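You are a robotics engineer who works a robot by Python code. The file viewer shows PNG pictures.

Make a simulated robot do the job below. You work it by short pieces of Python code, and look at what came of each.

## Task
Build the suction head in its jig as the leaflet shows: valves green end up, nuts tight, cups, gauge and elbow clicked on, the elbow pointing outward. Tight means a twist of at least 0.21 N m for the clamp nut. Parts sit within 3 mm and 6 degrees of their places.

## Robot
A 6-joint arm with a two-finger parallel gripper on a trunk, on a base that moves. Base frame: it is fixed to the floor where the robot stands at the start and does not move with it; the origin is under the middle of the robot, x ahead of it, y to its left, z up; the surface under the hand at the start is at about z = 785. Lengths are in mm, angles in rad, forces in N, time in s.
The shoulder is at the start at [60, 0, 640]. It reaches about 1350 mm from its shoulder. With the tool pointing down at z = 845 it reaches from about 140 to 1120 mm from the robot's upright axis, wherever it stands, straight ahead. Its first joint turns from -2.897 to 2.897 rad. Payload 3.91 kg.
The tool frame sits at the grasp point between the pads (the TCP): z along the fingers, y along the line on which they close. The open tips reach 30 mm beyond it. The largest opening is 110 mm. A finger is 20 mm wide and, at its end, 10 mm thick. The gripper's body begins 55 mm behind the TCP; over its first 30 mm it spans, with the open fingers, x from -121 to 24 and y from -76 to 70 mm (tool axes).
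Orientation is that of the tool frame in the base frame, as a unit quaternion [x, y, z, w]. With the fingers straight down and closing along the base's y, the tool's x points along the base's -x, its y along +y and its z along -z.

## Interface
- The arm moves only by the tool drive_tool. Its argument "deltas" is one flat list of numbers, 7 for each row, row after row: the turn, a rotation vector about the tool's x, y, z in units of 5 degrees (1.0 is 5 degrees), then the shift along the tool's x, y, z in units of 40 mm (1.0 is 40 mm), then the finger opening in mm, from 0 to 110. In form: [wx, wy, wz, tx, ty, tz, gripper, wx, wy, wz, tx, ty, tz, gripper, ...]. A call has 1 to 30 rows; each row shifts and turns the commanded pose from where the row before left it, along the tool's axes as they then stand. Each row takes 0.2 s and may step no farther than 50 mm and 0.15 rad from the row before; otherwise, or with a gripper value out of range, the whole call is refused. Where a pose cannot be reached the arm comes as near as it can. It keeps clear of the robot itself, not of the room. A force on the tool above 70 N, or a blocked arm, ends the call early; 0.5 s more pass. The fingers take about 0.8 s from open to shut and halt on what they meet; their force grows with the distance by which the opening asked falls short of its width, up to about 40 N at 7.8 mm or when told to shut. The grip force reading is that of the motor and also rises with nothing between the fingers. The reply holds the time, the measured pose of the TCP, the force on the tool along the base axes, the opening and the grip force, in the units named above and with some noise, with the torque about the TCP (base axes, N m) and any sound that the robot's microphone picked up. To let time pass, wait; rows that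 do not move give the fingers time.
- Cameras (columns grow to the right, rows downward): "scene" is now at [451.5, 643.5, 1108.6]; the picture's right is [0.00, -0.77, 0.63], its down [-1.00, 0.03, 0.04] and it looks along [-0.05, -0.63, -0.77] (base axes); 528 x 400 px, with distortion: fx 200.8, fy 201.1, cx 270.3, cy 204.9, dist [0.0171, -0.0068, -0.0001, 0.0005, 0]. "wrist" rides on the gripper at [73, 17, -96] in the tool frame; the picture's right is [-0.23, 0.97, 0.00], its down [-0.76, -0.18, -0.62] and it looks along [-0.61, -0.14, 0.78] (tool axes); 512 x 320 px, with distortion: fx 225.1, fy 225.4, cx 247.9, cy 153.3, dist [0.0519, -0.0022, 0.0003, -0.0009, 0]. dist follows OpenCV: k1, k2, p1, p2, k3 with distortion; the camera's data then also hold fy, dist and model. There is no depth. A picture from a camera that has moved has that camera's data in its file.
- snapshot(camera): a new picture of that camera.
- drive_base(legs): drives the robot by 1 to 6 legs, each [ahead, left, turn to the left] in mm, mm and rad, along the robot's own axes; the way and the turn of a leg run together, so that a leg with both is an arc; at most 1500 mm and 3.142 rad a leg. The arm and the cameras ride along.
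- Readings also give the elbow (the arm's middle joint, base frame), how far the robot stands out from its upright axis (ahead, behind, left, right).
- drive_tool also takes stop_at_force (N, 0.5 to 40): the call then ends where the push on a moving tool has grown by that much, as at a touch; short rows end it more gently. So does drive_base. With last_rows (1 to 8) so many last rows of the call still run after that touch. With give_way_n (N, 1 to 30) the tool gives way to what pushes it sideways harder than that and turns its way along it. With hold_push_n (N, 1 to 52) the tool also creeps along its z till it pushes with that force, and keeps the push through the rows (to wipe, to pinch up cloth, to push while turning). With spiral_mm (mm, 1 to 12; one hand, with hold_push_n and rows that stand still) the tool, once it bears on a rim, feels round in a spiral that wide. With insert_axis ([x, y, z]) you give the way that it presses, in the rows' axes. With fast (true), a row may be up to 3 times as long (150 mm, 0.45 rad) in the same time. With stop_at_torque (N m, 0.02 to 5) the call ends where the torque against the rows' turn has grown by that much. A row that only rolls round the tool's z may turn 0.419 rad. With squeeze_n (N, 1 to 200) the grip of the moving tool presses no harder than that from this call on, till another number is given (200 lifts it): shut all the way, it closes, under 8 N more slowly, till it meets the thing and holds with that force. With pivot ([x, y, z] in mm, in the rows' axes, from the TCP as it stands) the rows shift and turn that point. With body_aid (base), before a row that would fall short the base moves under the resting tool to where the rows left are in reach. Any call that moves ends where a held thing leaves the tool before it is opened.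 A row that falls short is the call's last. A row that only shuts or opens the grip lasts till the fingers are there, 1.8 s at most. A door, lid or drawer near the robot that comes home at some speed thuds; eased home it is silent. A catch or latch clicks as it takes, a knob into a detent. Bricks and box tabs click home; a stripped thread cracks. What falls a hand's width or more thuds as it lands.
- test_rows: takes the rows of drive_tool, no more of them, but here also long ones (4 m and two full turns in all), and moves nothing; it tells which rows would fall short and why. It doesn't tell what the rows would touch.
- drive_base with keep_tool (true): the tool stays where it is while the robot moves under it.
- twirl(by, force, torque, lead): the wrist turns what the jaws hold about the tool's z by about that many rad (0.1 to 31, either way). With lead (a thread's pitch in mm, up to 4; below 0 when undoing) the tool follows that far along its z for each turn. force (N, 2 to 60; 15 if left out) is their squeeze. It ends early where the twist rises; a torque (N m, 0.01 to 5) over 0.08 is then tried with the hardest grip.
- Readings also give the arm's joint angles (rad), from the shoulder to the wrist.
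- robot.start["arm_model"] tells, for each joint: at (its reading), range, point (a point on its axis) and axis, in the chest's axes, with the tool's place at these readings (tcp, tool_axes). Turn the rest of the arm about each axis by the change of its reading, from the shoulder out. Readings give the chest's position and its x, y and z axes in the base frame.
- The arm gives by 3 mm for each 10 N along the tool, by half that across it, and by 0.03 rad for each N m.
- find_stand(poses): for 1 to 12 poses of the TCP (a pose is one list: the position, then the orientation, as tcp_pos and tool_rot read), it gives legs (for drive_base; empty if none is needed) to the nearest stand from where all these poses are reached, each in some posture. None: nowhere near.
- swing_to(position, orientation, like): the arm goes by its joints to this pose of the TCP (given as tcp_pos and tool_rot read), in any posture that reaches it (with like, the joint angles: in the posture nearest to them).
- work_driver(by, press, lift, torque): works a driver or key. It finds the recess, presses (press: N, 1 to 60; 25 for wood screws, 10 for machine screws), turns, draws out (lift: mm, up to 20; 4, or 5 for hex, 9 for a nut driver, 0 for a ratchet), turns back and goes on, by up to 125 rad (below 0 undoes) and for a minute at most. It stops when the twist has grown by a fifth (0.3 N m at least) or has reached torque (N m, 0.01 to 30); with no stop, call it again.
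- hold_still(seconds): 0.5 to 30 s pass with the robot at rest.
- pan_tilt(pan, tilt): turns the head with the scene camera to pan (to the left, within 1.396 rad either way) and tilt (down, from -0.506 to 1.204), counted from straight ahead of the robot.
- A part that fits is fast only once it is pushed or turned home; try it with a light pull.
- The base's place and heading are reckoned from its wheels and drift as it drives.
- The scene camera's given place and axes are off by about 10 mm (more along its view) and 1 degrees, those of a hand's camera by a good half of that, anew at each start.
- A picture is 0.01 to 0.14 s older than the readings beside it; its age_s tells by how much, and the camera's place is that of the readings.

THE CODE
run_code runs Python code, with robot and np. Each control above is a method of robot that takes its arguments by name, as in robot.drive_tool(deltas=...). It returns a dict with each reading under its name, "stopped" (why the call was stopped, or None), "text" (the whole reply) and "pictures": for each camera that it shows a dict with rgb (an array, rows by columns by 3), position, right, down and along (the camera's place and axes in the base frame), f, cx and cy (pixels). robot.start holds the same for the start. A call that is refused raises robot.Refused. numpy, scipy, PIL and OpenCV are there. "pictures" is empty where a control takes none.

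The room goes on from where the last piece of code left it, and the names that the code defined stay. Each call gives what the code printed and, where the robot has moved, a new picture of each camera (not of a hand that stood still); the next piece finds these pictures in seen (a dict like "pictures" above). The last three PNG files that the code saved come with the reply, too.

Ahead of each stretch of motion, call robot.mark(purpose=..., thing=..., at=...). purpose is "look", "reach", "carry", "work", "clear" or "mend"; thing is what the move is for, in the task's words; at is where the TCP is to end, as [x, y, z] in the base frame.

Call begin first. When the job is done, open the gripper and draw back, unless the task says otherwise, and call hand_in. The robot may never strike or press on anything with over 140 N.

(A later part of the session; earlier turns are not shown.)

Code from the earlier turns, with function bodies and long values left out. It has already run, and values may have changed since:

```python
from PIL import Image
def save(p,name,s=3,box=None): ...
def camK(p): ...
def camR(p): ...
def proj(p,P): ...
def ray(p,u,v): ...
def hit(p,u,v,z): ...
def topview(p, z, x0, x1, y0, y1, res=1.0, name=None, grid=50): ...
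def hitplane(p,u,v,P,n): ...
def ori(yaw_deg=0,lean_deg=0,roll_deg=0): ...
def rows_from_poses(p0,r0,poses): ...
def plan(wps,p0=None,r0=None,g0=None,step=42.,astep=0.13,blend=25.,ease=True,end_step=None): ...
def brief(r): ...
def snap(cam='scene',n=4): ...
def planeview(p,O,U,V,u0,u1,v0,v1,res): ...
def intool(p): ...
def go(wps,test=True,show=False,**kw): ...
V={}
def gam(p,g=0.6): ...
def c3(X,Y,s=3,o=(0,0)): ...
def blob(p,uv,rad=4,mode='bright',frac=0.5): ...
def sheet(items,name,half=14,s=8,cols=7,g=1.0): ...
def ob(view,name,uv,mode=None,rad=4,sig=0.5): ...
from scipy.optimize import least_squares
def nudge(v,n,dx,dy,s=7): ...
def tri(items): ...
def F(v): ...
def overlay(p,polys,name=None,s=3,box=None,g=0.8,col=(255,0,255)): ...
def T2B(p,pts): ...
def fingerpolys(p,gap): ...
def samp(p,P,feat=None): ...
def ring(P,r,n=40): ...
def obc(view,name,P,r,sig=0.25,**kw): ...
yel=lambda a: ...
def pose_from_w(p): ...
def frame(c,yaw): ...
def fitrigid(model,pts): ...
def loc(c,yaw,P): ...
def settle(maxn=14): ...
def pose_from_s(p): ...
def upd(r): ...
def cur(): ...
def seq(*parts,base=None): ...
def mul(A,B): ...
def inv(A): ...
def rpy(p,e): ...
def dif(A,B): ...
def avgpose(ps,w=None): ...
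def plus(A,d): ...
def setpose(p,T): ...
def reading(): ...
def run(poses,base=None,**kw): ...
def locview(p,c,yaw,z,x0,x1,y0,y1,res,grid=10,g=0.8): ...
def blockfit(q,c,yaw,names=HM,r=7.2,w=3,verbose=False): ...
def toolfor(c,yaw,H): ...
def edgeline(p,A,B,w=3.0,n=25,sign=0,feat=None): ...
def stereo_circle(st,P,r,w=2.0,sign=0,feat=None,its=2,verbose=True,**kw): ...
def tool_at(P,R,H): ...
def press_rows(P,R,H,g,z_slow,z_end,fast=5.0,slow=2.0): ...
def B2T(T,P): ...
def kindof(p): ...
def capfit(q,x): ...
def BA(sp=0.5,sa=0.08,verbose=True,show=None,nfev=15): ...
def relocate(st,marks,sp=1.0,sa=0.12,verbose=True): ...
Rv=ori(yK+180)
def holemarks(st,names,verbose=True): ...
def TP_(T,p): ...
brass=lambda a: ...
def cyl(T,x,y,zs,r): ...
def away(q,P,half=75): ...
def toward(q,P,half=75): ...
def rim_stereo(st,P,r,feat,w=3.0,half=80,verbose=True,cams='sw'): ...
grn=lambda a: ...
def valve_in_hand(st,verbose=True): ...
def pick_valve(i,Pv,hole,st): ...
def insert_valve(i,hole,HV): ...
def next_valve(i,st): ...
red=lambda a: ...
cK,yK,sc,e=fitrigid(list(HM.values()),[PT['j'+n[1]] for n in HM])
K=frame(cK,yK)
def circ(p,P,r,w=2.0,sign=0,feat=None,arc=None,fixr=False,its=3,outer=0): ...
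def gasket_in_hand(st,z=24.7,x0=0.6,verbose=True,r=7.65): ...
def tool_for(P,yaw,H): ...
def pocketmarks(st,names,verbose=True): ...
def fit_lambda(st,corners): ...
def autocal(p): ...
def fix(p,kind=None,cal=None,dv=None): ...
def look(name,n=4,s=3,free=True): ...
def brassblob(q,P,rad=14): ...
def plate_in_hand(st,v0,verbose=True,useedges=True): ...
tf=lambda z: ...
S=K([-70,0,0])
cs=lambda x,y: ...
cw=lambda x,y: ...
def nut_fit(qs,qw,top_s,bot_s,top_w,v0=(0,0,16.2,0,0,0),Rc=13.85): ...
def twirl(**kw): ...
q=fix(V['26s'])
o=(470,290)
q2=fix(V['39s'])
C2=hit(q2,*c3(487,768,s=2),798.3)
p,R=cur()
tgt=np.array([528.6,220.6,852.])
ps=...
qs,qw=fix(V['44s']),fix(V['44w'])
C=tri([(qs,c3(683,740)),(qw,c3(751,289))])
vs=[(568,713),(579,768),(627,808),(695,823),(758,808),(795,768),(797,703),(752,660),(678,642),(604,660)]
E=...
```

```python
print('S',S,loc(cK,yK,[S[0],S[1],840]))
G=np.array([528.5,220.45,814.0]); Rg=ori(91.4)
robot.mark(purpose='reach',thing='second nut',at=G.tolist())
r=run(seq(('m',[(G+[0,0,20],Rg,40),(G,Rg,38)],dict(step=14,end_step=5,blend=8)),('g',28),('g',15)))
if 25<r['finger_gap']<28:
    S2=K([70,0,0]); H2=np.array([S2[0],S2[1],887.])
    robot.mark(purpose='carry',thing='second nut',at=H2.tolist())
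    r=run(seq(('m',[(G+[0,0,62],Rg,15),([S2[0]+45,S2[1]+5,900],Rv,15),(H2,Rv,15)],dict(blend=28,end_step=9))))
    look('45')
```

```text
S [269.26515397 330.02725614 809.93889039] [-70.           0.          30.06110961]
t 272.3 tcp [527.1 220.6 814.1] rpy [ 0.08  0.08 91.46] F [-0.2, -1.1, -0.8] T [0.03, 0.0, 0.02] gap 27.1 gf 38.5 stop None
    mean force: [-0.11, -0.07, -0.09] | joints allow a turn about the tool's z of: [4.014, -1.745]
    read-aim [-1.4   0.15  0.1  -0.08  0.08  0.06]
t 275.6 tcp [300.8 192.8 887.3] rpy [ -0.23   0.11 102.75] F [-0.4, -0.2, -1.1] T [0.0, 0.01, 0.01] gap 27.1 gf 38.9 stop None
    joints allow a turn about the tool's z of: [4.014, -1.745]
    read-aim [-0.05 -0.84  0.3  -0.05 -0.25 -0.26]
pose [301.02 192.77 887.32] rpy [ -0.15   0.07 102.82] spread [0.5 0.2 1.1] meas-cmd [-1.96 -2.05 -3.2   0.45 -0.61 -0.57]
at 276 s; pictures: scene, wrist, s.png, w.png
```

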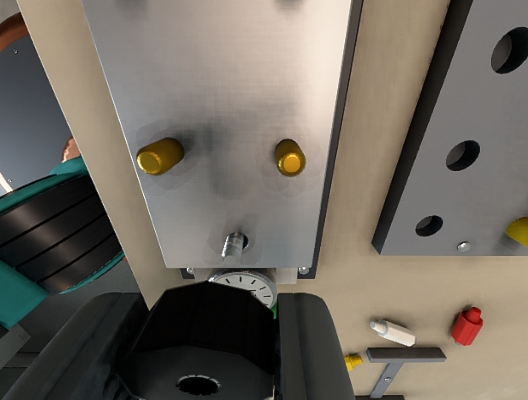

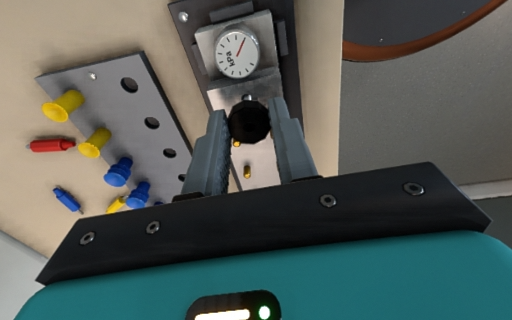

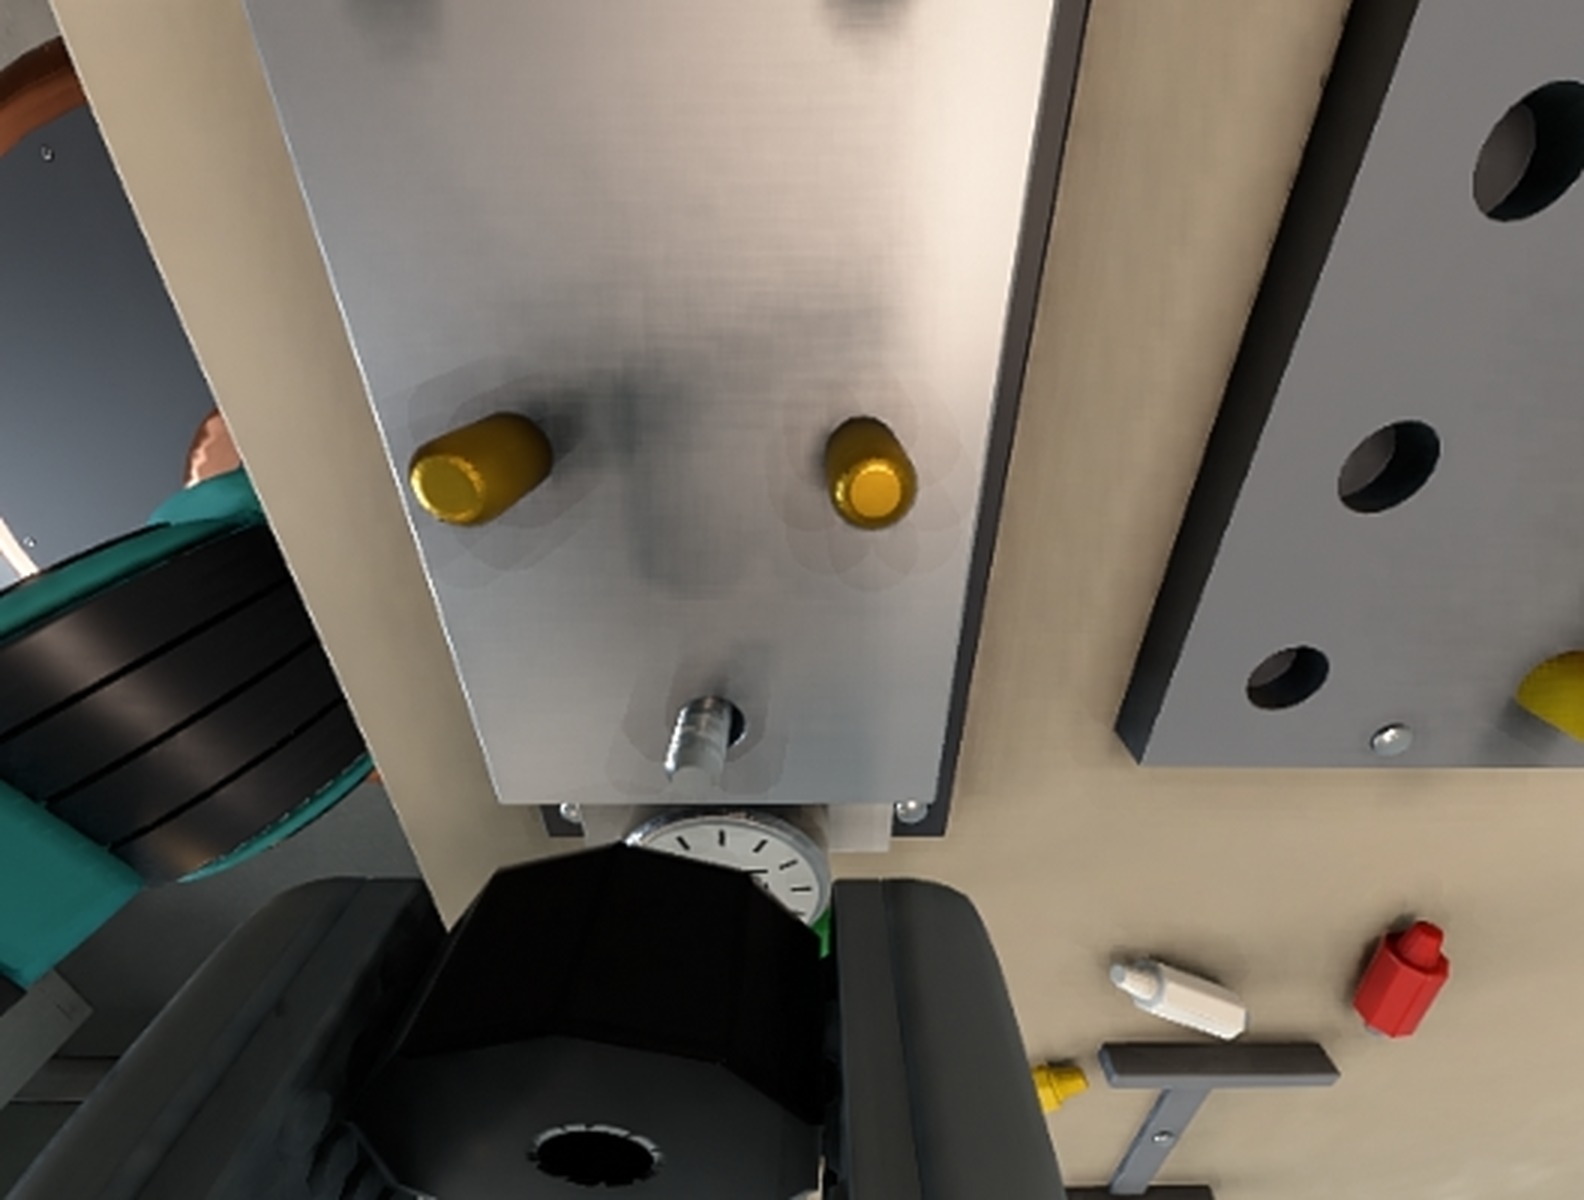

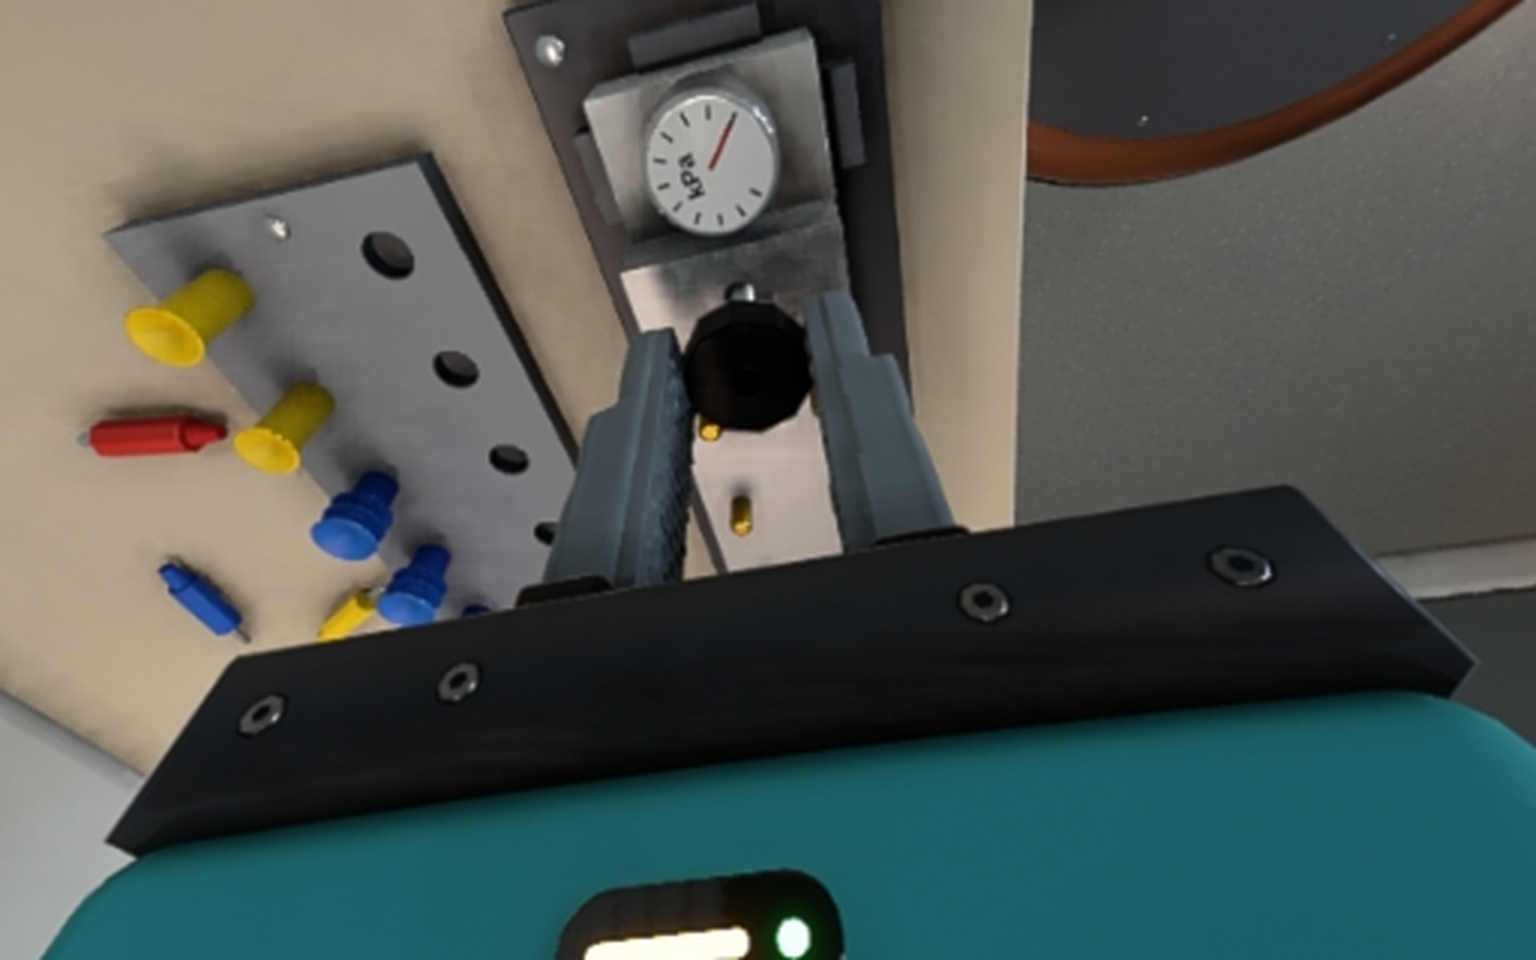

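```python
T=relocate('45',pocketmarks('45',{'s':'456','w':'456'}))
qs,qw=fix(V['45s']),fix(V['45w'])
overlay(qs,[],'a.png',s=6,box=(100,270,300,400),g=0.4)
S2=K([70,0,0])
overlay(qs,[ring(K([70,0,21.05]),3),ring(K([70,0,30]),3),ring(K([70,0,21.05]),4)],'b.png',s=16,box=(210,220,265,272),g=0.8)
overlay(qw,[ring(K([70,0,21.05]),3),ring(K([70,0,30]),3)],'c.png',s=14,box=(220,85,280,150),g=0.45)
```

```text
s 4 [-1.71  0.32  0.  ] 7.31 0.03
s 5 [-1.48  0.52  0.  ] 7.32 0.03
s 6 [-1.07  0.66  0.  ] 7.27 0.07
w 4 [-1.96  0.22  0.  ] 7.12 0.07
w 5 [-1.83  0.36  0.  ] 7.19 0.08
w 6 [-1.61  0.46  0.  ] 7.22 0.07
relocated by [ 0.31 -1.4  -0.53  0.04  0.02 -0.12] res [0.2 0.1 0.2 0.  0.1 0.2]
at 276 s; pictures: a.png, b.png, c.png
```

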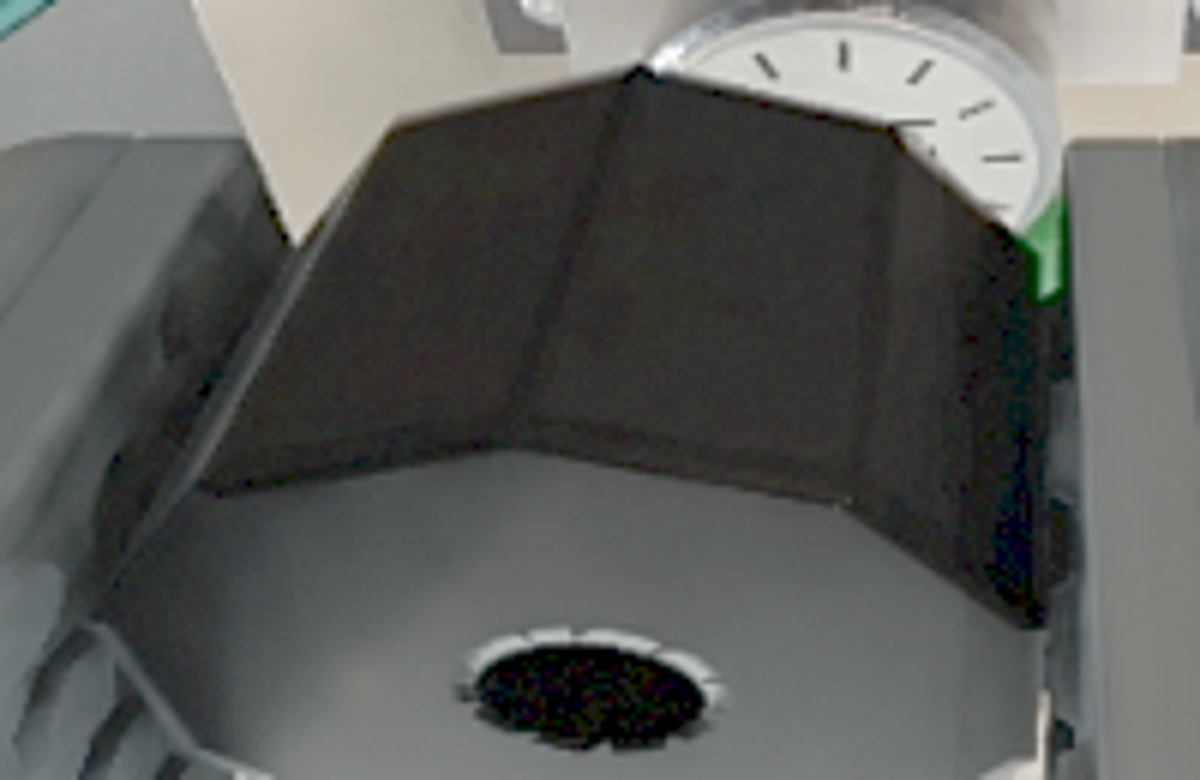

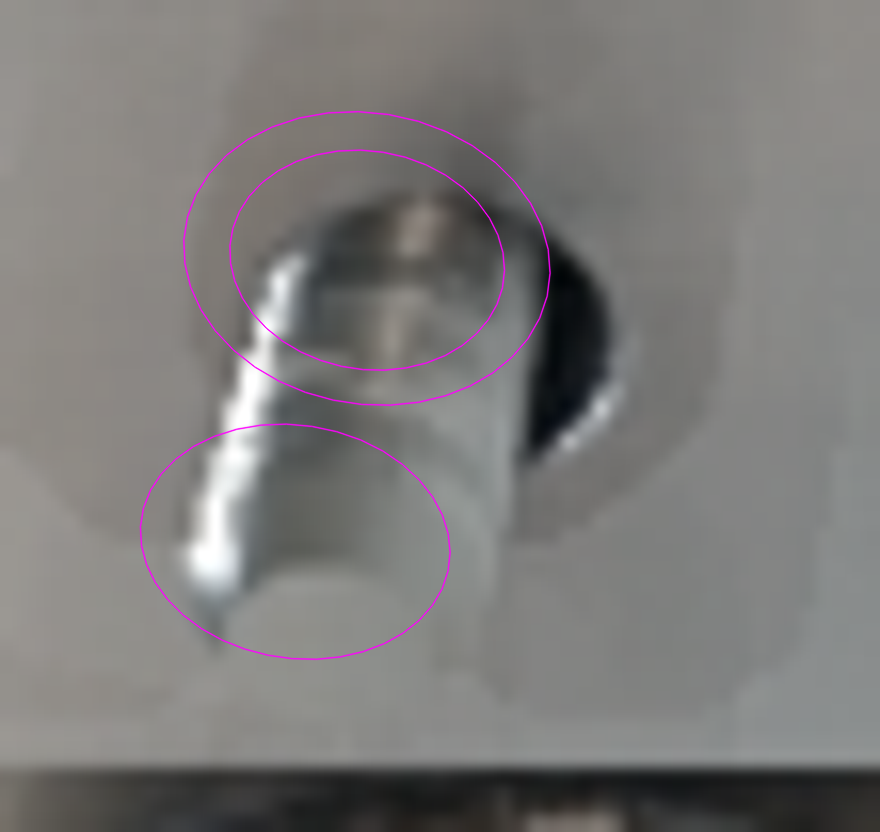

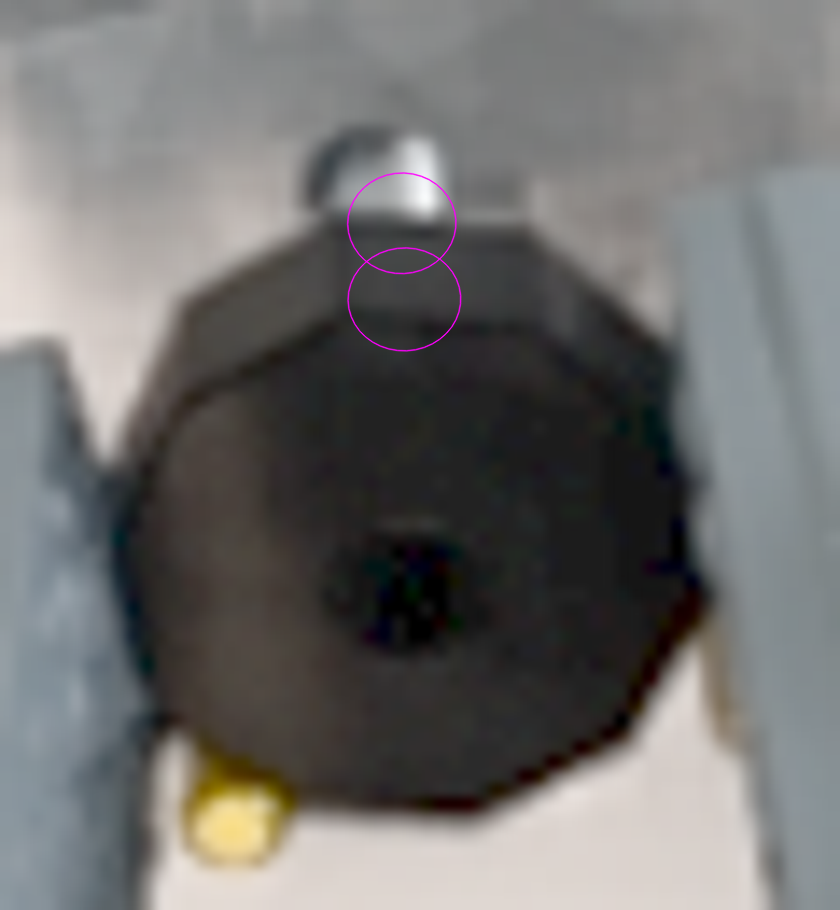

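```python
o=(210,220); zb=cK[2]
cs=lambda x,y:c3(x,y,s=16,o=o)
E=np.array([hit(qs,*cs(x,y),zb+21.05) for x,y in [(275,265),(330,215),(420,192),(510,210),(570,250),(607,310),(612,380),(580,428),(530,462)]])
s=least_squares(lambda x:np.linalg.norm(E[:,:2]-x[:2],axis=1)-x[2],np.r_[E.mean(0)[:2],3.5]); print('hole',loc(cK,yK,[s.x[0],s.x[1],zb+21.05]).round(2),s.x[2],s.fun.round(2))
for z in (29,30,31,32): print(z,loc(cK,yK,hit(qs,*cs(330,635),zb+z)).round(2))
for nm,uv in dict(a=(450,487),b=(875,490)).items(): print(nm,loc(cK,yK,hit(qs,*c3(*uv),zb+32.7)).round(2))
print('nipple',loc(cK,yK,tri([(qs,c3(875,490)),(qw,c3(232,828,s=14,o=(220,85)))])))
c6=lambda x,y:c3(x,y,s=6,o=(100,270)); cw=lambda x,y:c3(x,y,s=14,o=(220,85))
print(qs['tcp'][0])
for sg in (1,-1):
    HN2=nut_fit(qs,qw,[(None,c6(592,690)),(0,c6(515,440)),(sg,c6(845,500)),(-sg,c6(205,490))],[(0,c6(640,68)),(sg,c6(895,128)),(-sg,c6(390,130))],[(None,cw(405,590))])
im=V['45s']['rgb'][220:272,210:265].astype(float); im=np.clip((im-90)*3.2,0,255).astype(np.uint8); Image.fromarray(im).resize((880,832),Image.BICUBIC).save('b.png')
```

```text
hole [72.14  1.38 21.05] 3.9880627911732733 [-0.03 -0.    0.04  0.02 -0.02 -0.06  0.04 -0.    0.01]
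29 [73.32  0.24 29.  ]
30 [72.36  0.49 30.  ]
31 [71.41  0.73 31.  ]
32 [70.45  0.97 32.  ]
a [ 40.28 -14.73  32.7 ]
b [40.1  17.63 32.7 ]
nipple [40.14147278 17.52485498 32.51579272]
[301.32825263 191.36933977 886.79233005]
nut in hand [-0.69 -0.21 15.33  0.49 -1.38  1.13] res [ 0.2 -0.6 -0.  -0.6  2.4 -0.1 -0.5 -0.6 -1.   2.7  0.3  3.  -0.3  0.6 -0.2  0.4  0.5 -0.7  0.1]
nut in hand [-0.27 -0.19 15.5   0.45 -0.55  0.36] res [   0.8   -0.8   -0.    -1.7 -106.    -2.8  108.3    0.2   -1.2    3.1  -83.8    1.8   83.8    2.7   -0.3   -0.3    0.5   -0.3    0. ]
at 276 s; pictures: b.png
```

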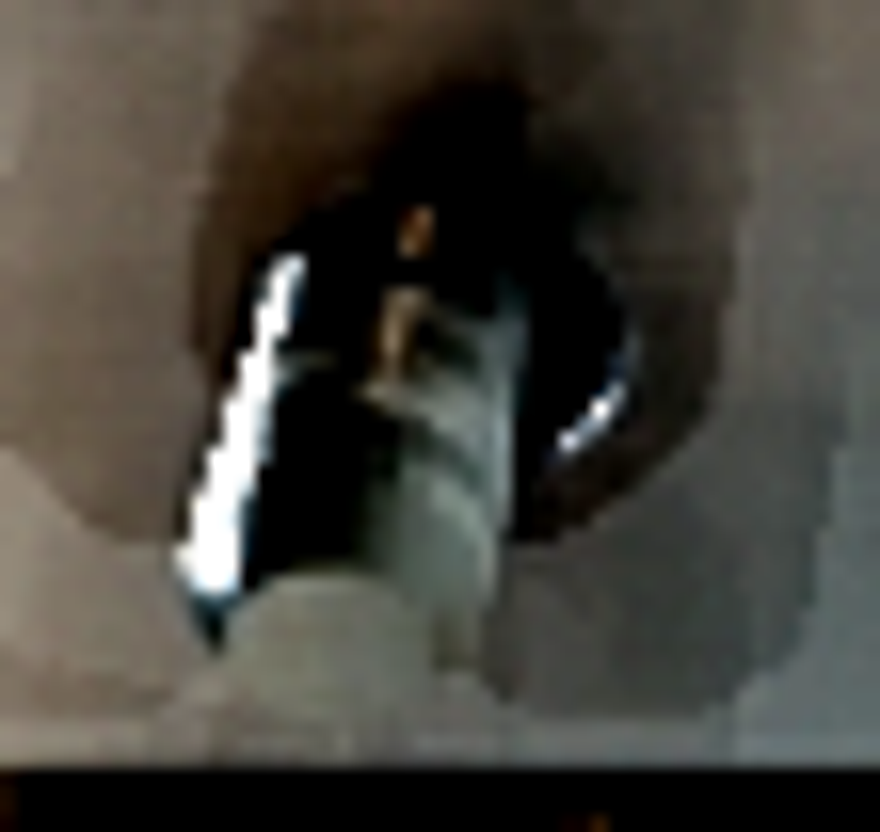

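```python
S2=K([71.5,0.6,0]); HNb2=np.array([-0.4,-0.2,32.0])
print(cur()[0], tool_at([S2[0],S2[1],835.5],Rv,HNb2))
robot.mark(purpose='carry',thing='second nut',at=tool_at([S2[0],S2[1],835.5],Rv,HNb2).tolist())
r=run(press_rows(S2,Rv,HNb2,15,844,830,fast=4,slow=1.5),stop_at_force=5)
look('46',free=False)
```

```text
[301.32825263 191.36933977 886.79233005] [301.66658954 191.87555087 867.5       ]
t 278.5 tcp [300.9 194.  866. ] rpy [  0.16  -0.02 103.24] F [0.9, 0.3, -0.8] T [-0.03, 0.03, -0.01] gap 27.1 gf 38.9 stop stopped in row 12: the force on the tool changed by as much as was asked; the commanded pose now lies on the row's line, as far along as the tool got
    joints allow a turn about the tool's z of: [4.014, -1.745] | stopped in row 12: the force on the tool changed by as much as was asked; the commanded pose now lies on the row's line, as far along as the tool got
    read-aim [-0.77  2.12  4.   -0.02  0.16  0.22]
pose [300.87 192.93 866.4 ] rpy [  0.14   0.06 103.21] spread [0.5 2.2 1.2]
at 279 s; pictures: scene, wrist, s.png, w.png
```

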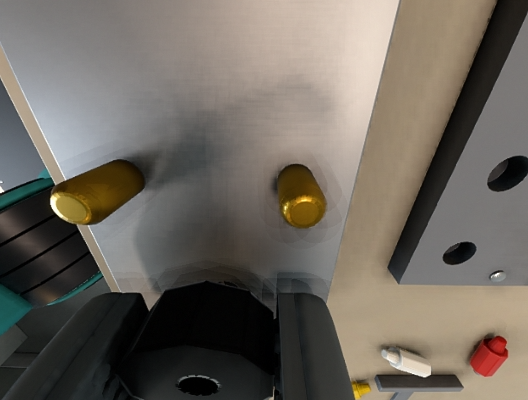

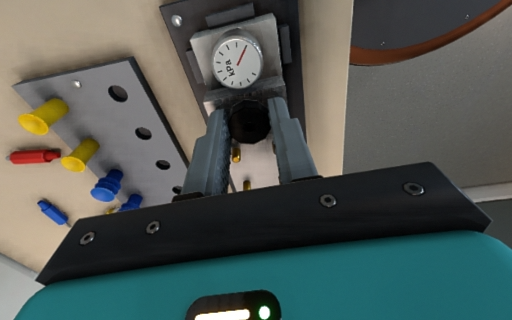

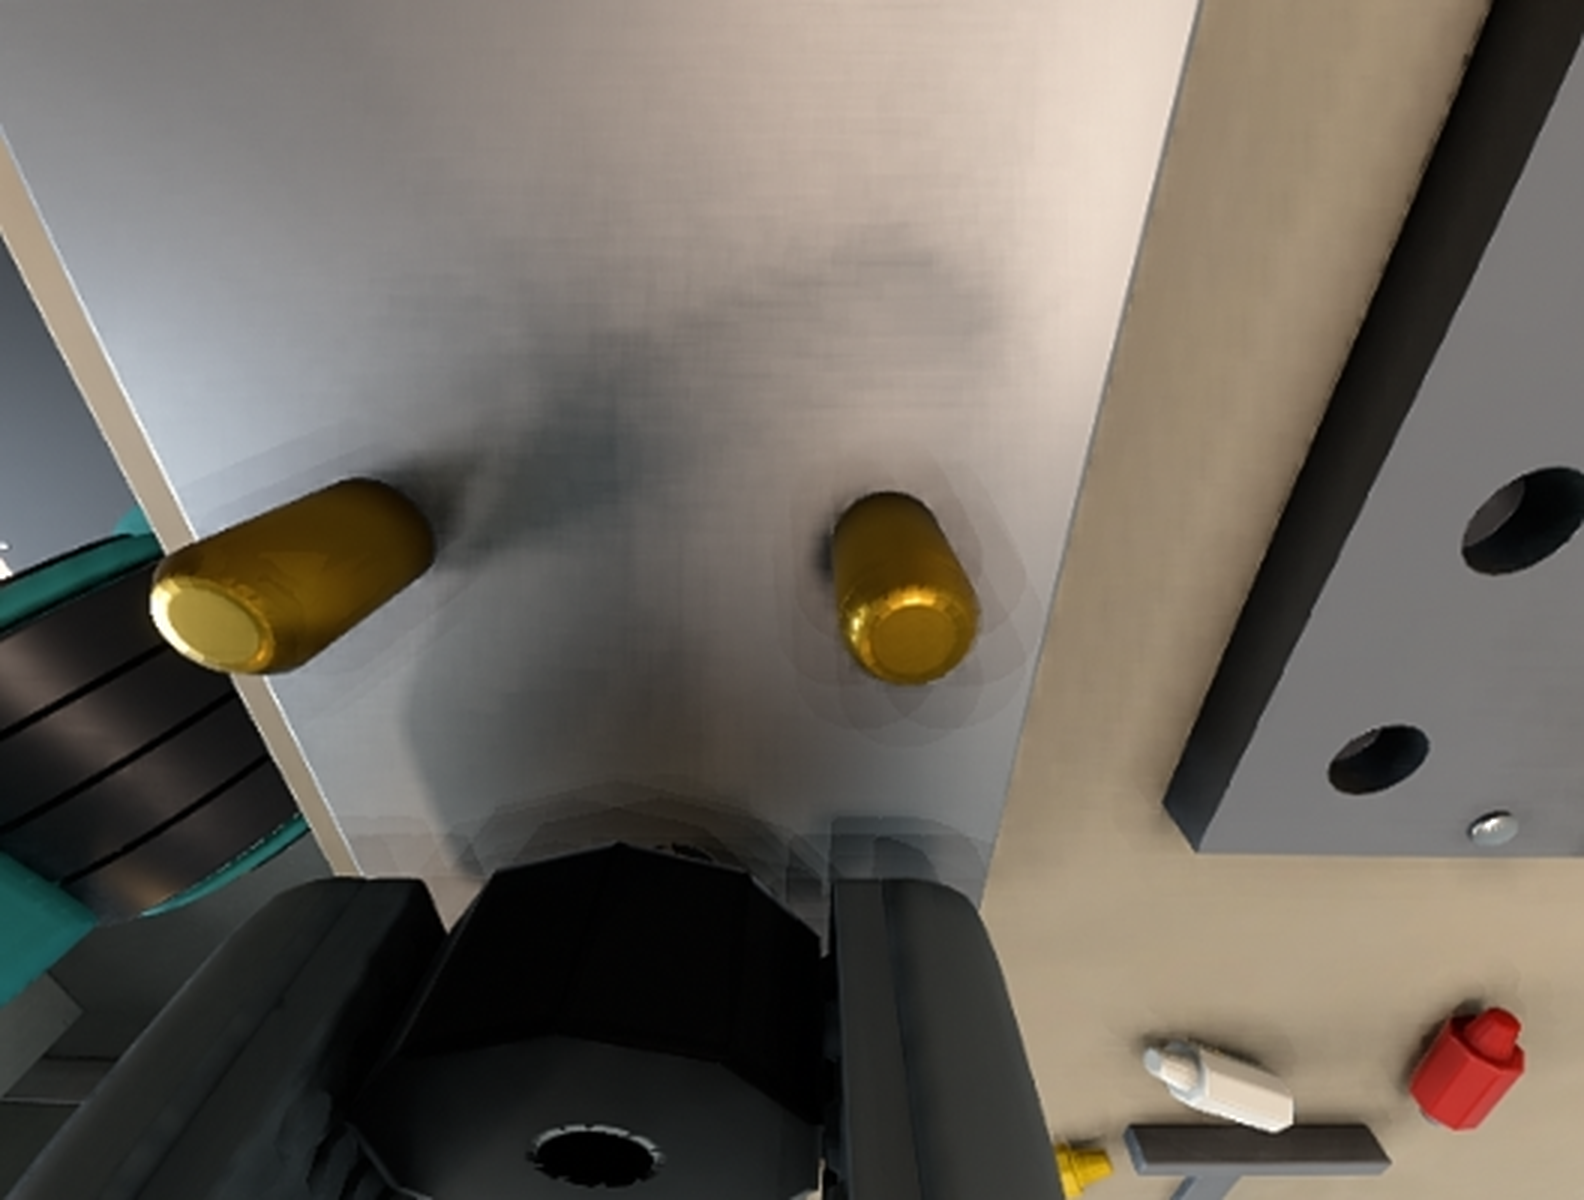

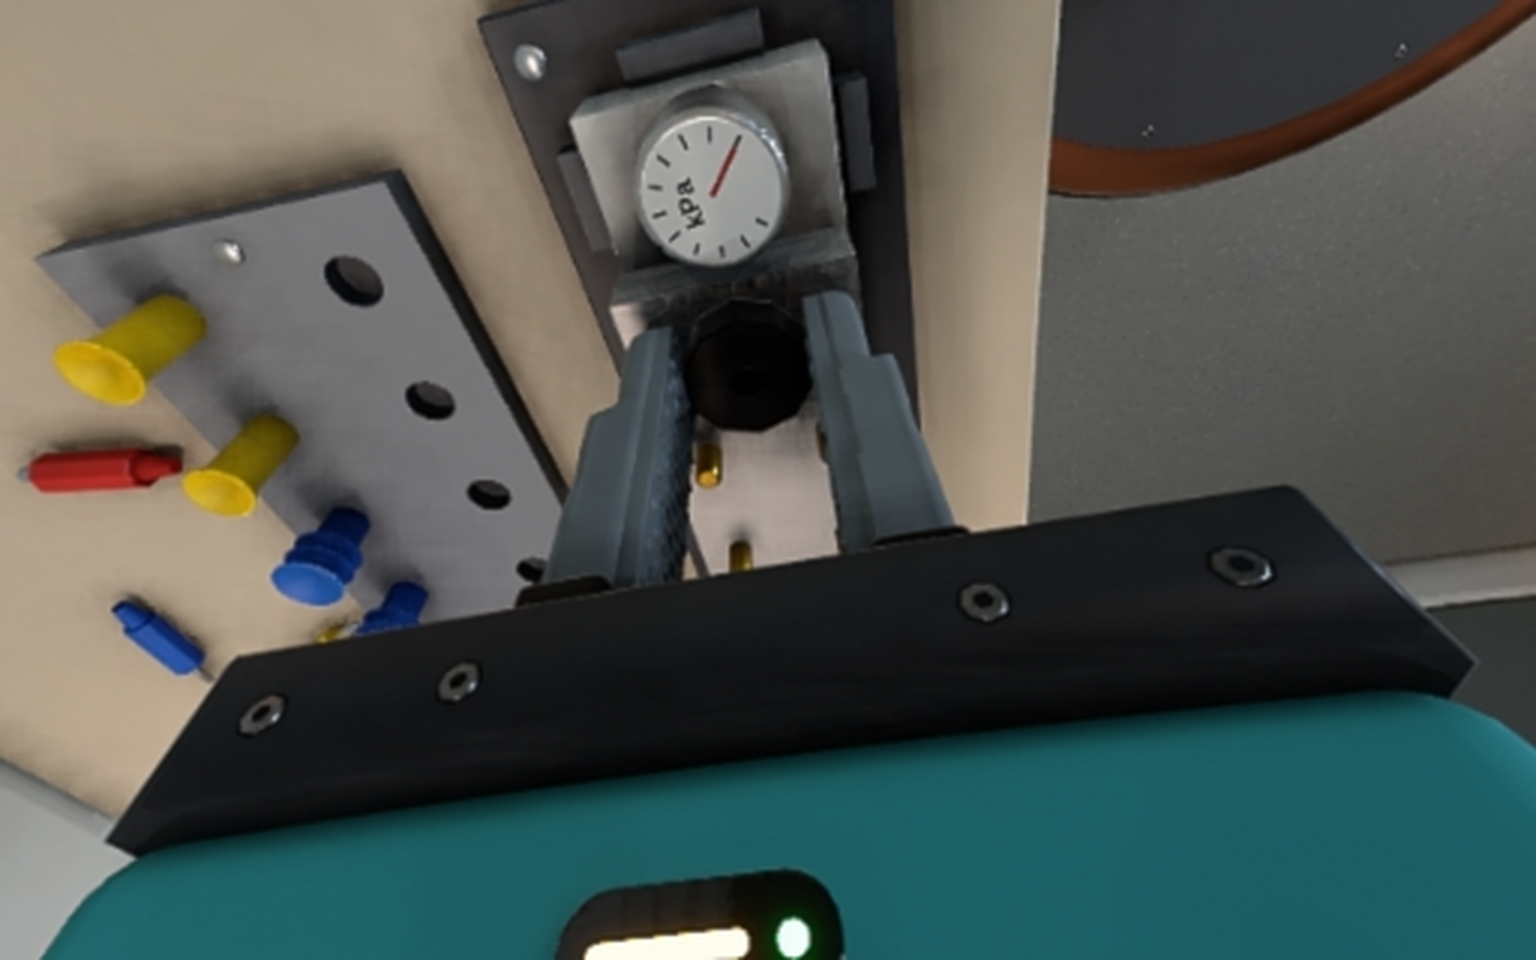

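```python
robot.mark(purpose='work',thing='second nut',at=[float(cur()[0][0]),float(cur()[0][1]),863.0])
r=twirl(by=31,force=15,torque=0.32,lead=1.1)
print(r['text'][-600:])
look('47',free=False)
```

```text
t 339.3 tcp [300.7 194.4 864.9] rpy [   0.62    0.26 -107.82] F [0.0, -1.1, 0.4] T [0.01, 0.01, 0.02] gap 42.3 gf 0.1 stop None
    mean force: [0.15, -0.5, 0.06] | fingers rolled: 13.09 | strokes: 8
[-0.689, -0.475, 0.0, 2.346, -0.007, 1.258, 2.573]
time_s: 339.3
tcp_pos: [300.7, 194.4, 864.9]
tool_rot: [0.808, 0.589, 0.005, 0.003]
force: [0.0, -1.1, 0.4]
mean force: [0.15, -0.5, 0.06]
torque: [0.01, 0.01, 0.02]
finger_gap: 42.3
finger_force: 0.1
joint angles: [-0.689, -0.475, 0.0, 2.346, -0.007, 1.258, 2.573]
elbow: [-116.3, -145.6, 1188.9]
robot x, y, heading: [0.9, -0.3, -0.001]
stands out: [364.0, 305.0, 305.0, 305.0]
chest position: [60.1, -0.1, 639.2]
chest axes: [[1.0, 0.0, -0.0008], [0.0, 1.0, 0.0001], [0.0008, -0.0001, 1.0]]
head pan, tilt: [0.0, 0.497]
fingers rolled: 13.09
strokes: 8
pose [300.78 195.39 865.03] rpy [   0.63    0.38 -107.76] spread [0.9 1.5 1.2]
at 339 s; pictures: scene, wrist, s.png, w.png
```

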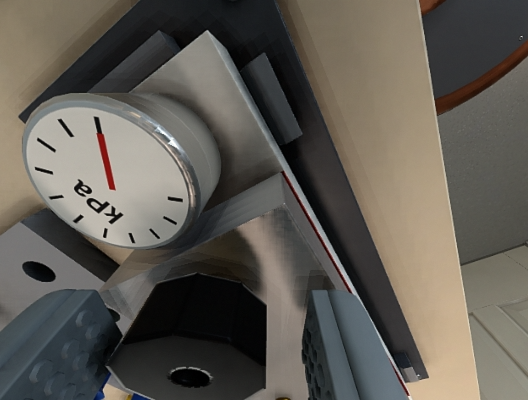

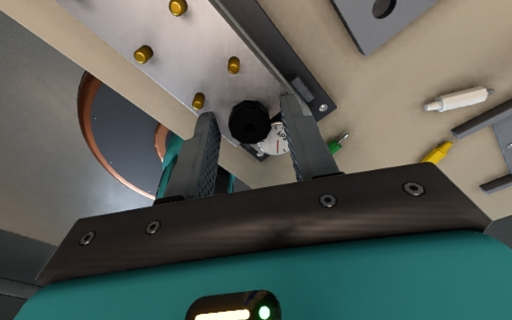

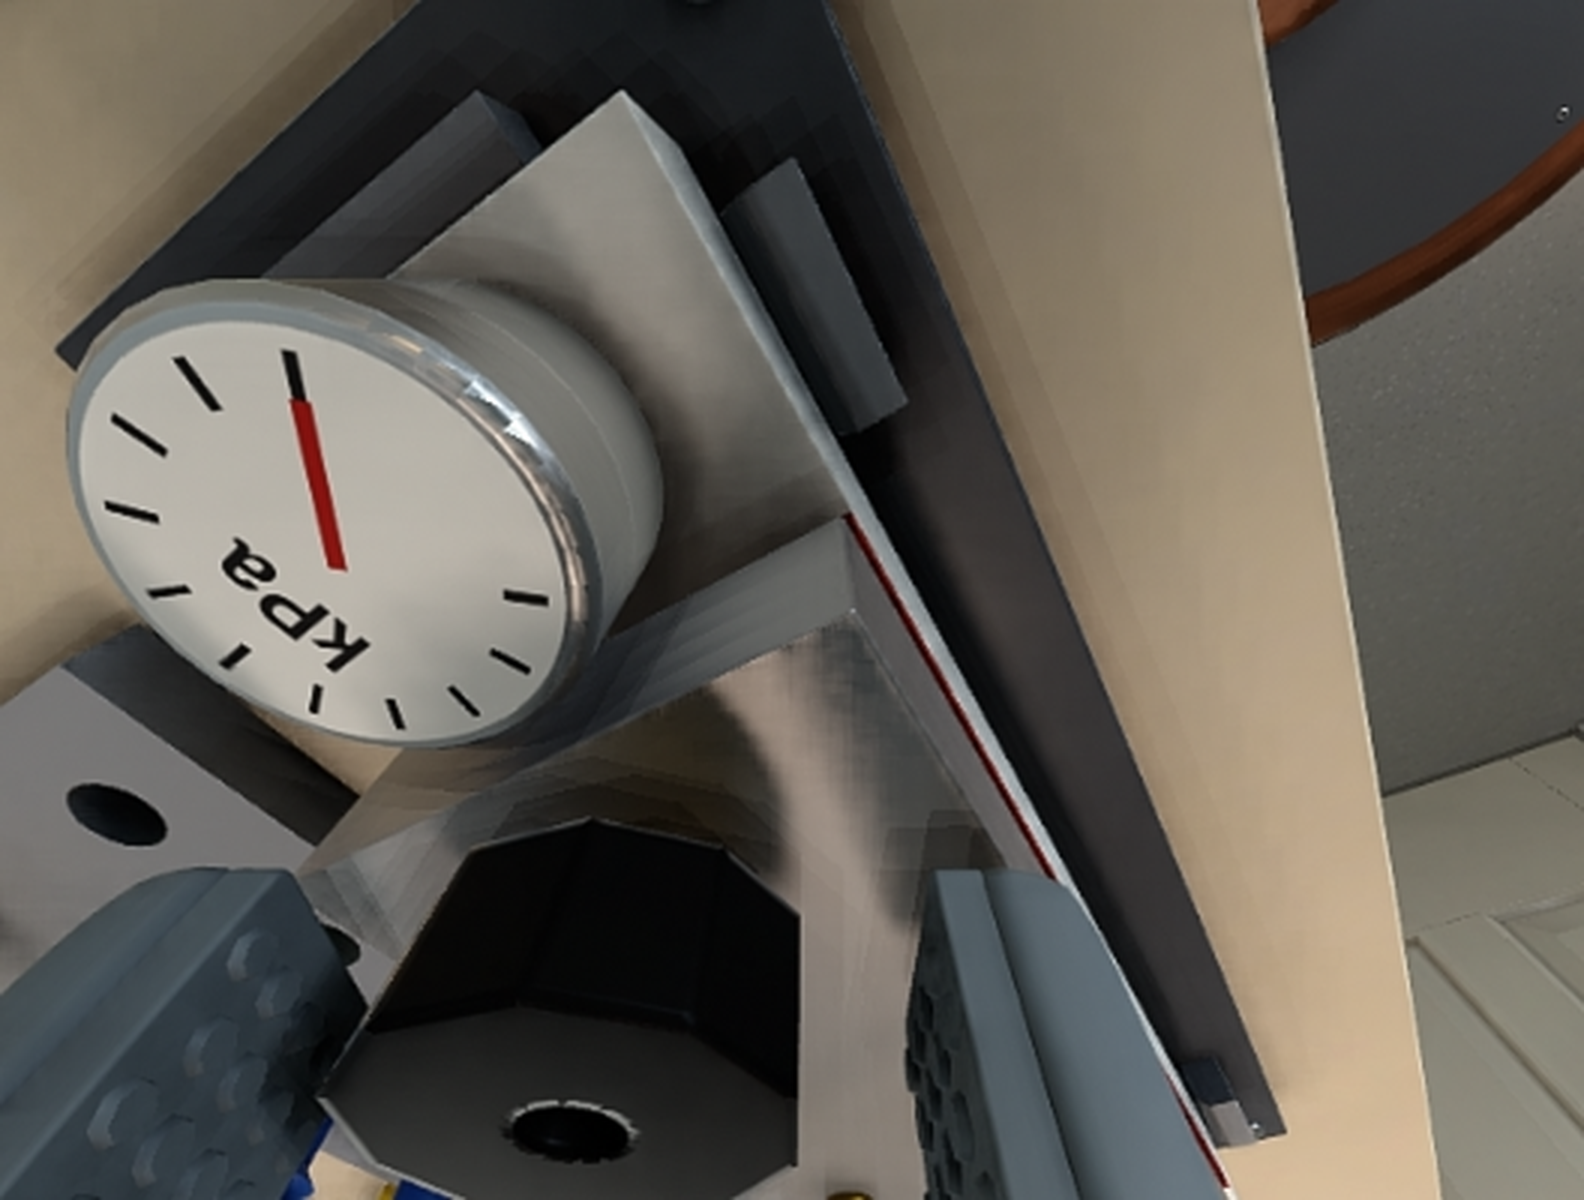

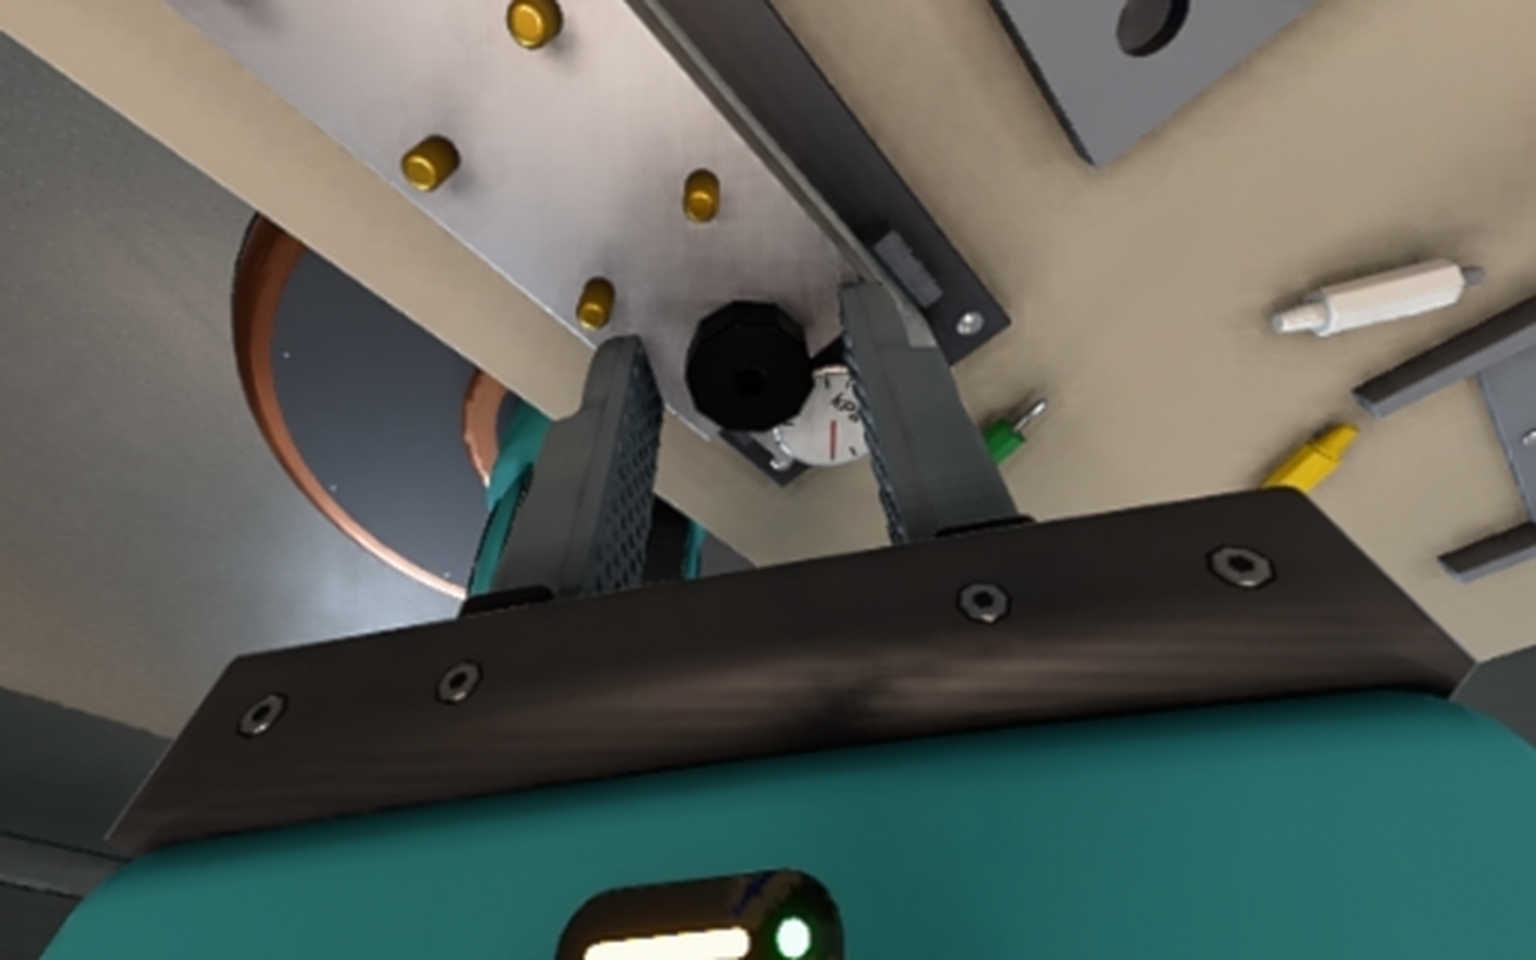

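```python
qs,qw=fix(V['47s']),fix(V['47w'])
P=tri([(qs,c3(571,1130)),(qw,c3(748,380))]); print(loc(cK,yK,P),B2T(qs['tcp'],P))
robot.mark(purpose='work',thing='second nut',at=[float(cur()[0][0]),float(cur()[0][1]),863.0])
r=twirl(by=31,force=15,torque=0.32,lead=1.1)
look('48',free=False)
```

```text
[69.08187656  0.55734099 39.11366869] [-0.67839962  0.43298168 15.97959375]
t 401.3 tcp [299.1 193.1 864.3] rpy [  -0.04   -0.25 -109.38] F [0.7, -0.2, 0.6] T [0.04, 0.02, -0.02] gap 42.2 gf 0.1 stop None
    mean force: [-0.02, 0.13, -0.19] | fingers rolled: 6.562 | strokes: 7
[-0.682, -0.471, 0.0, 2.346, -0.003, 1.269, 2.594]
pose [299.83 193.35 863.89] rpy [   0.02   -0.15 -109.4 ] spread [1.5 0.6 0.9]
at 401 s; pictures: scene, wrist, s.png, w.png
```

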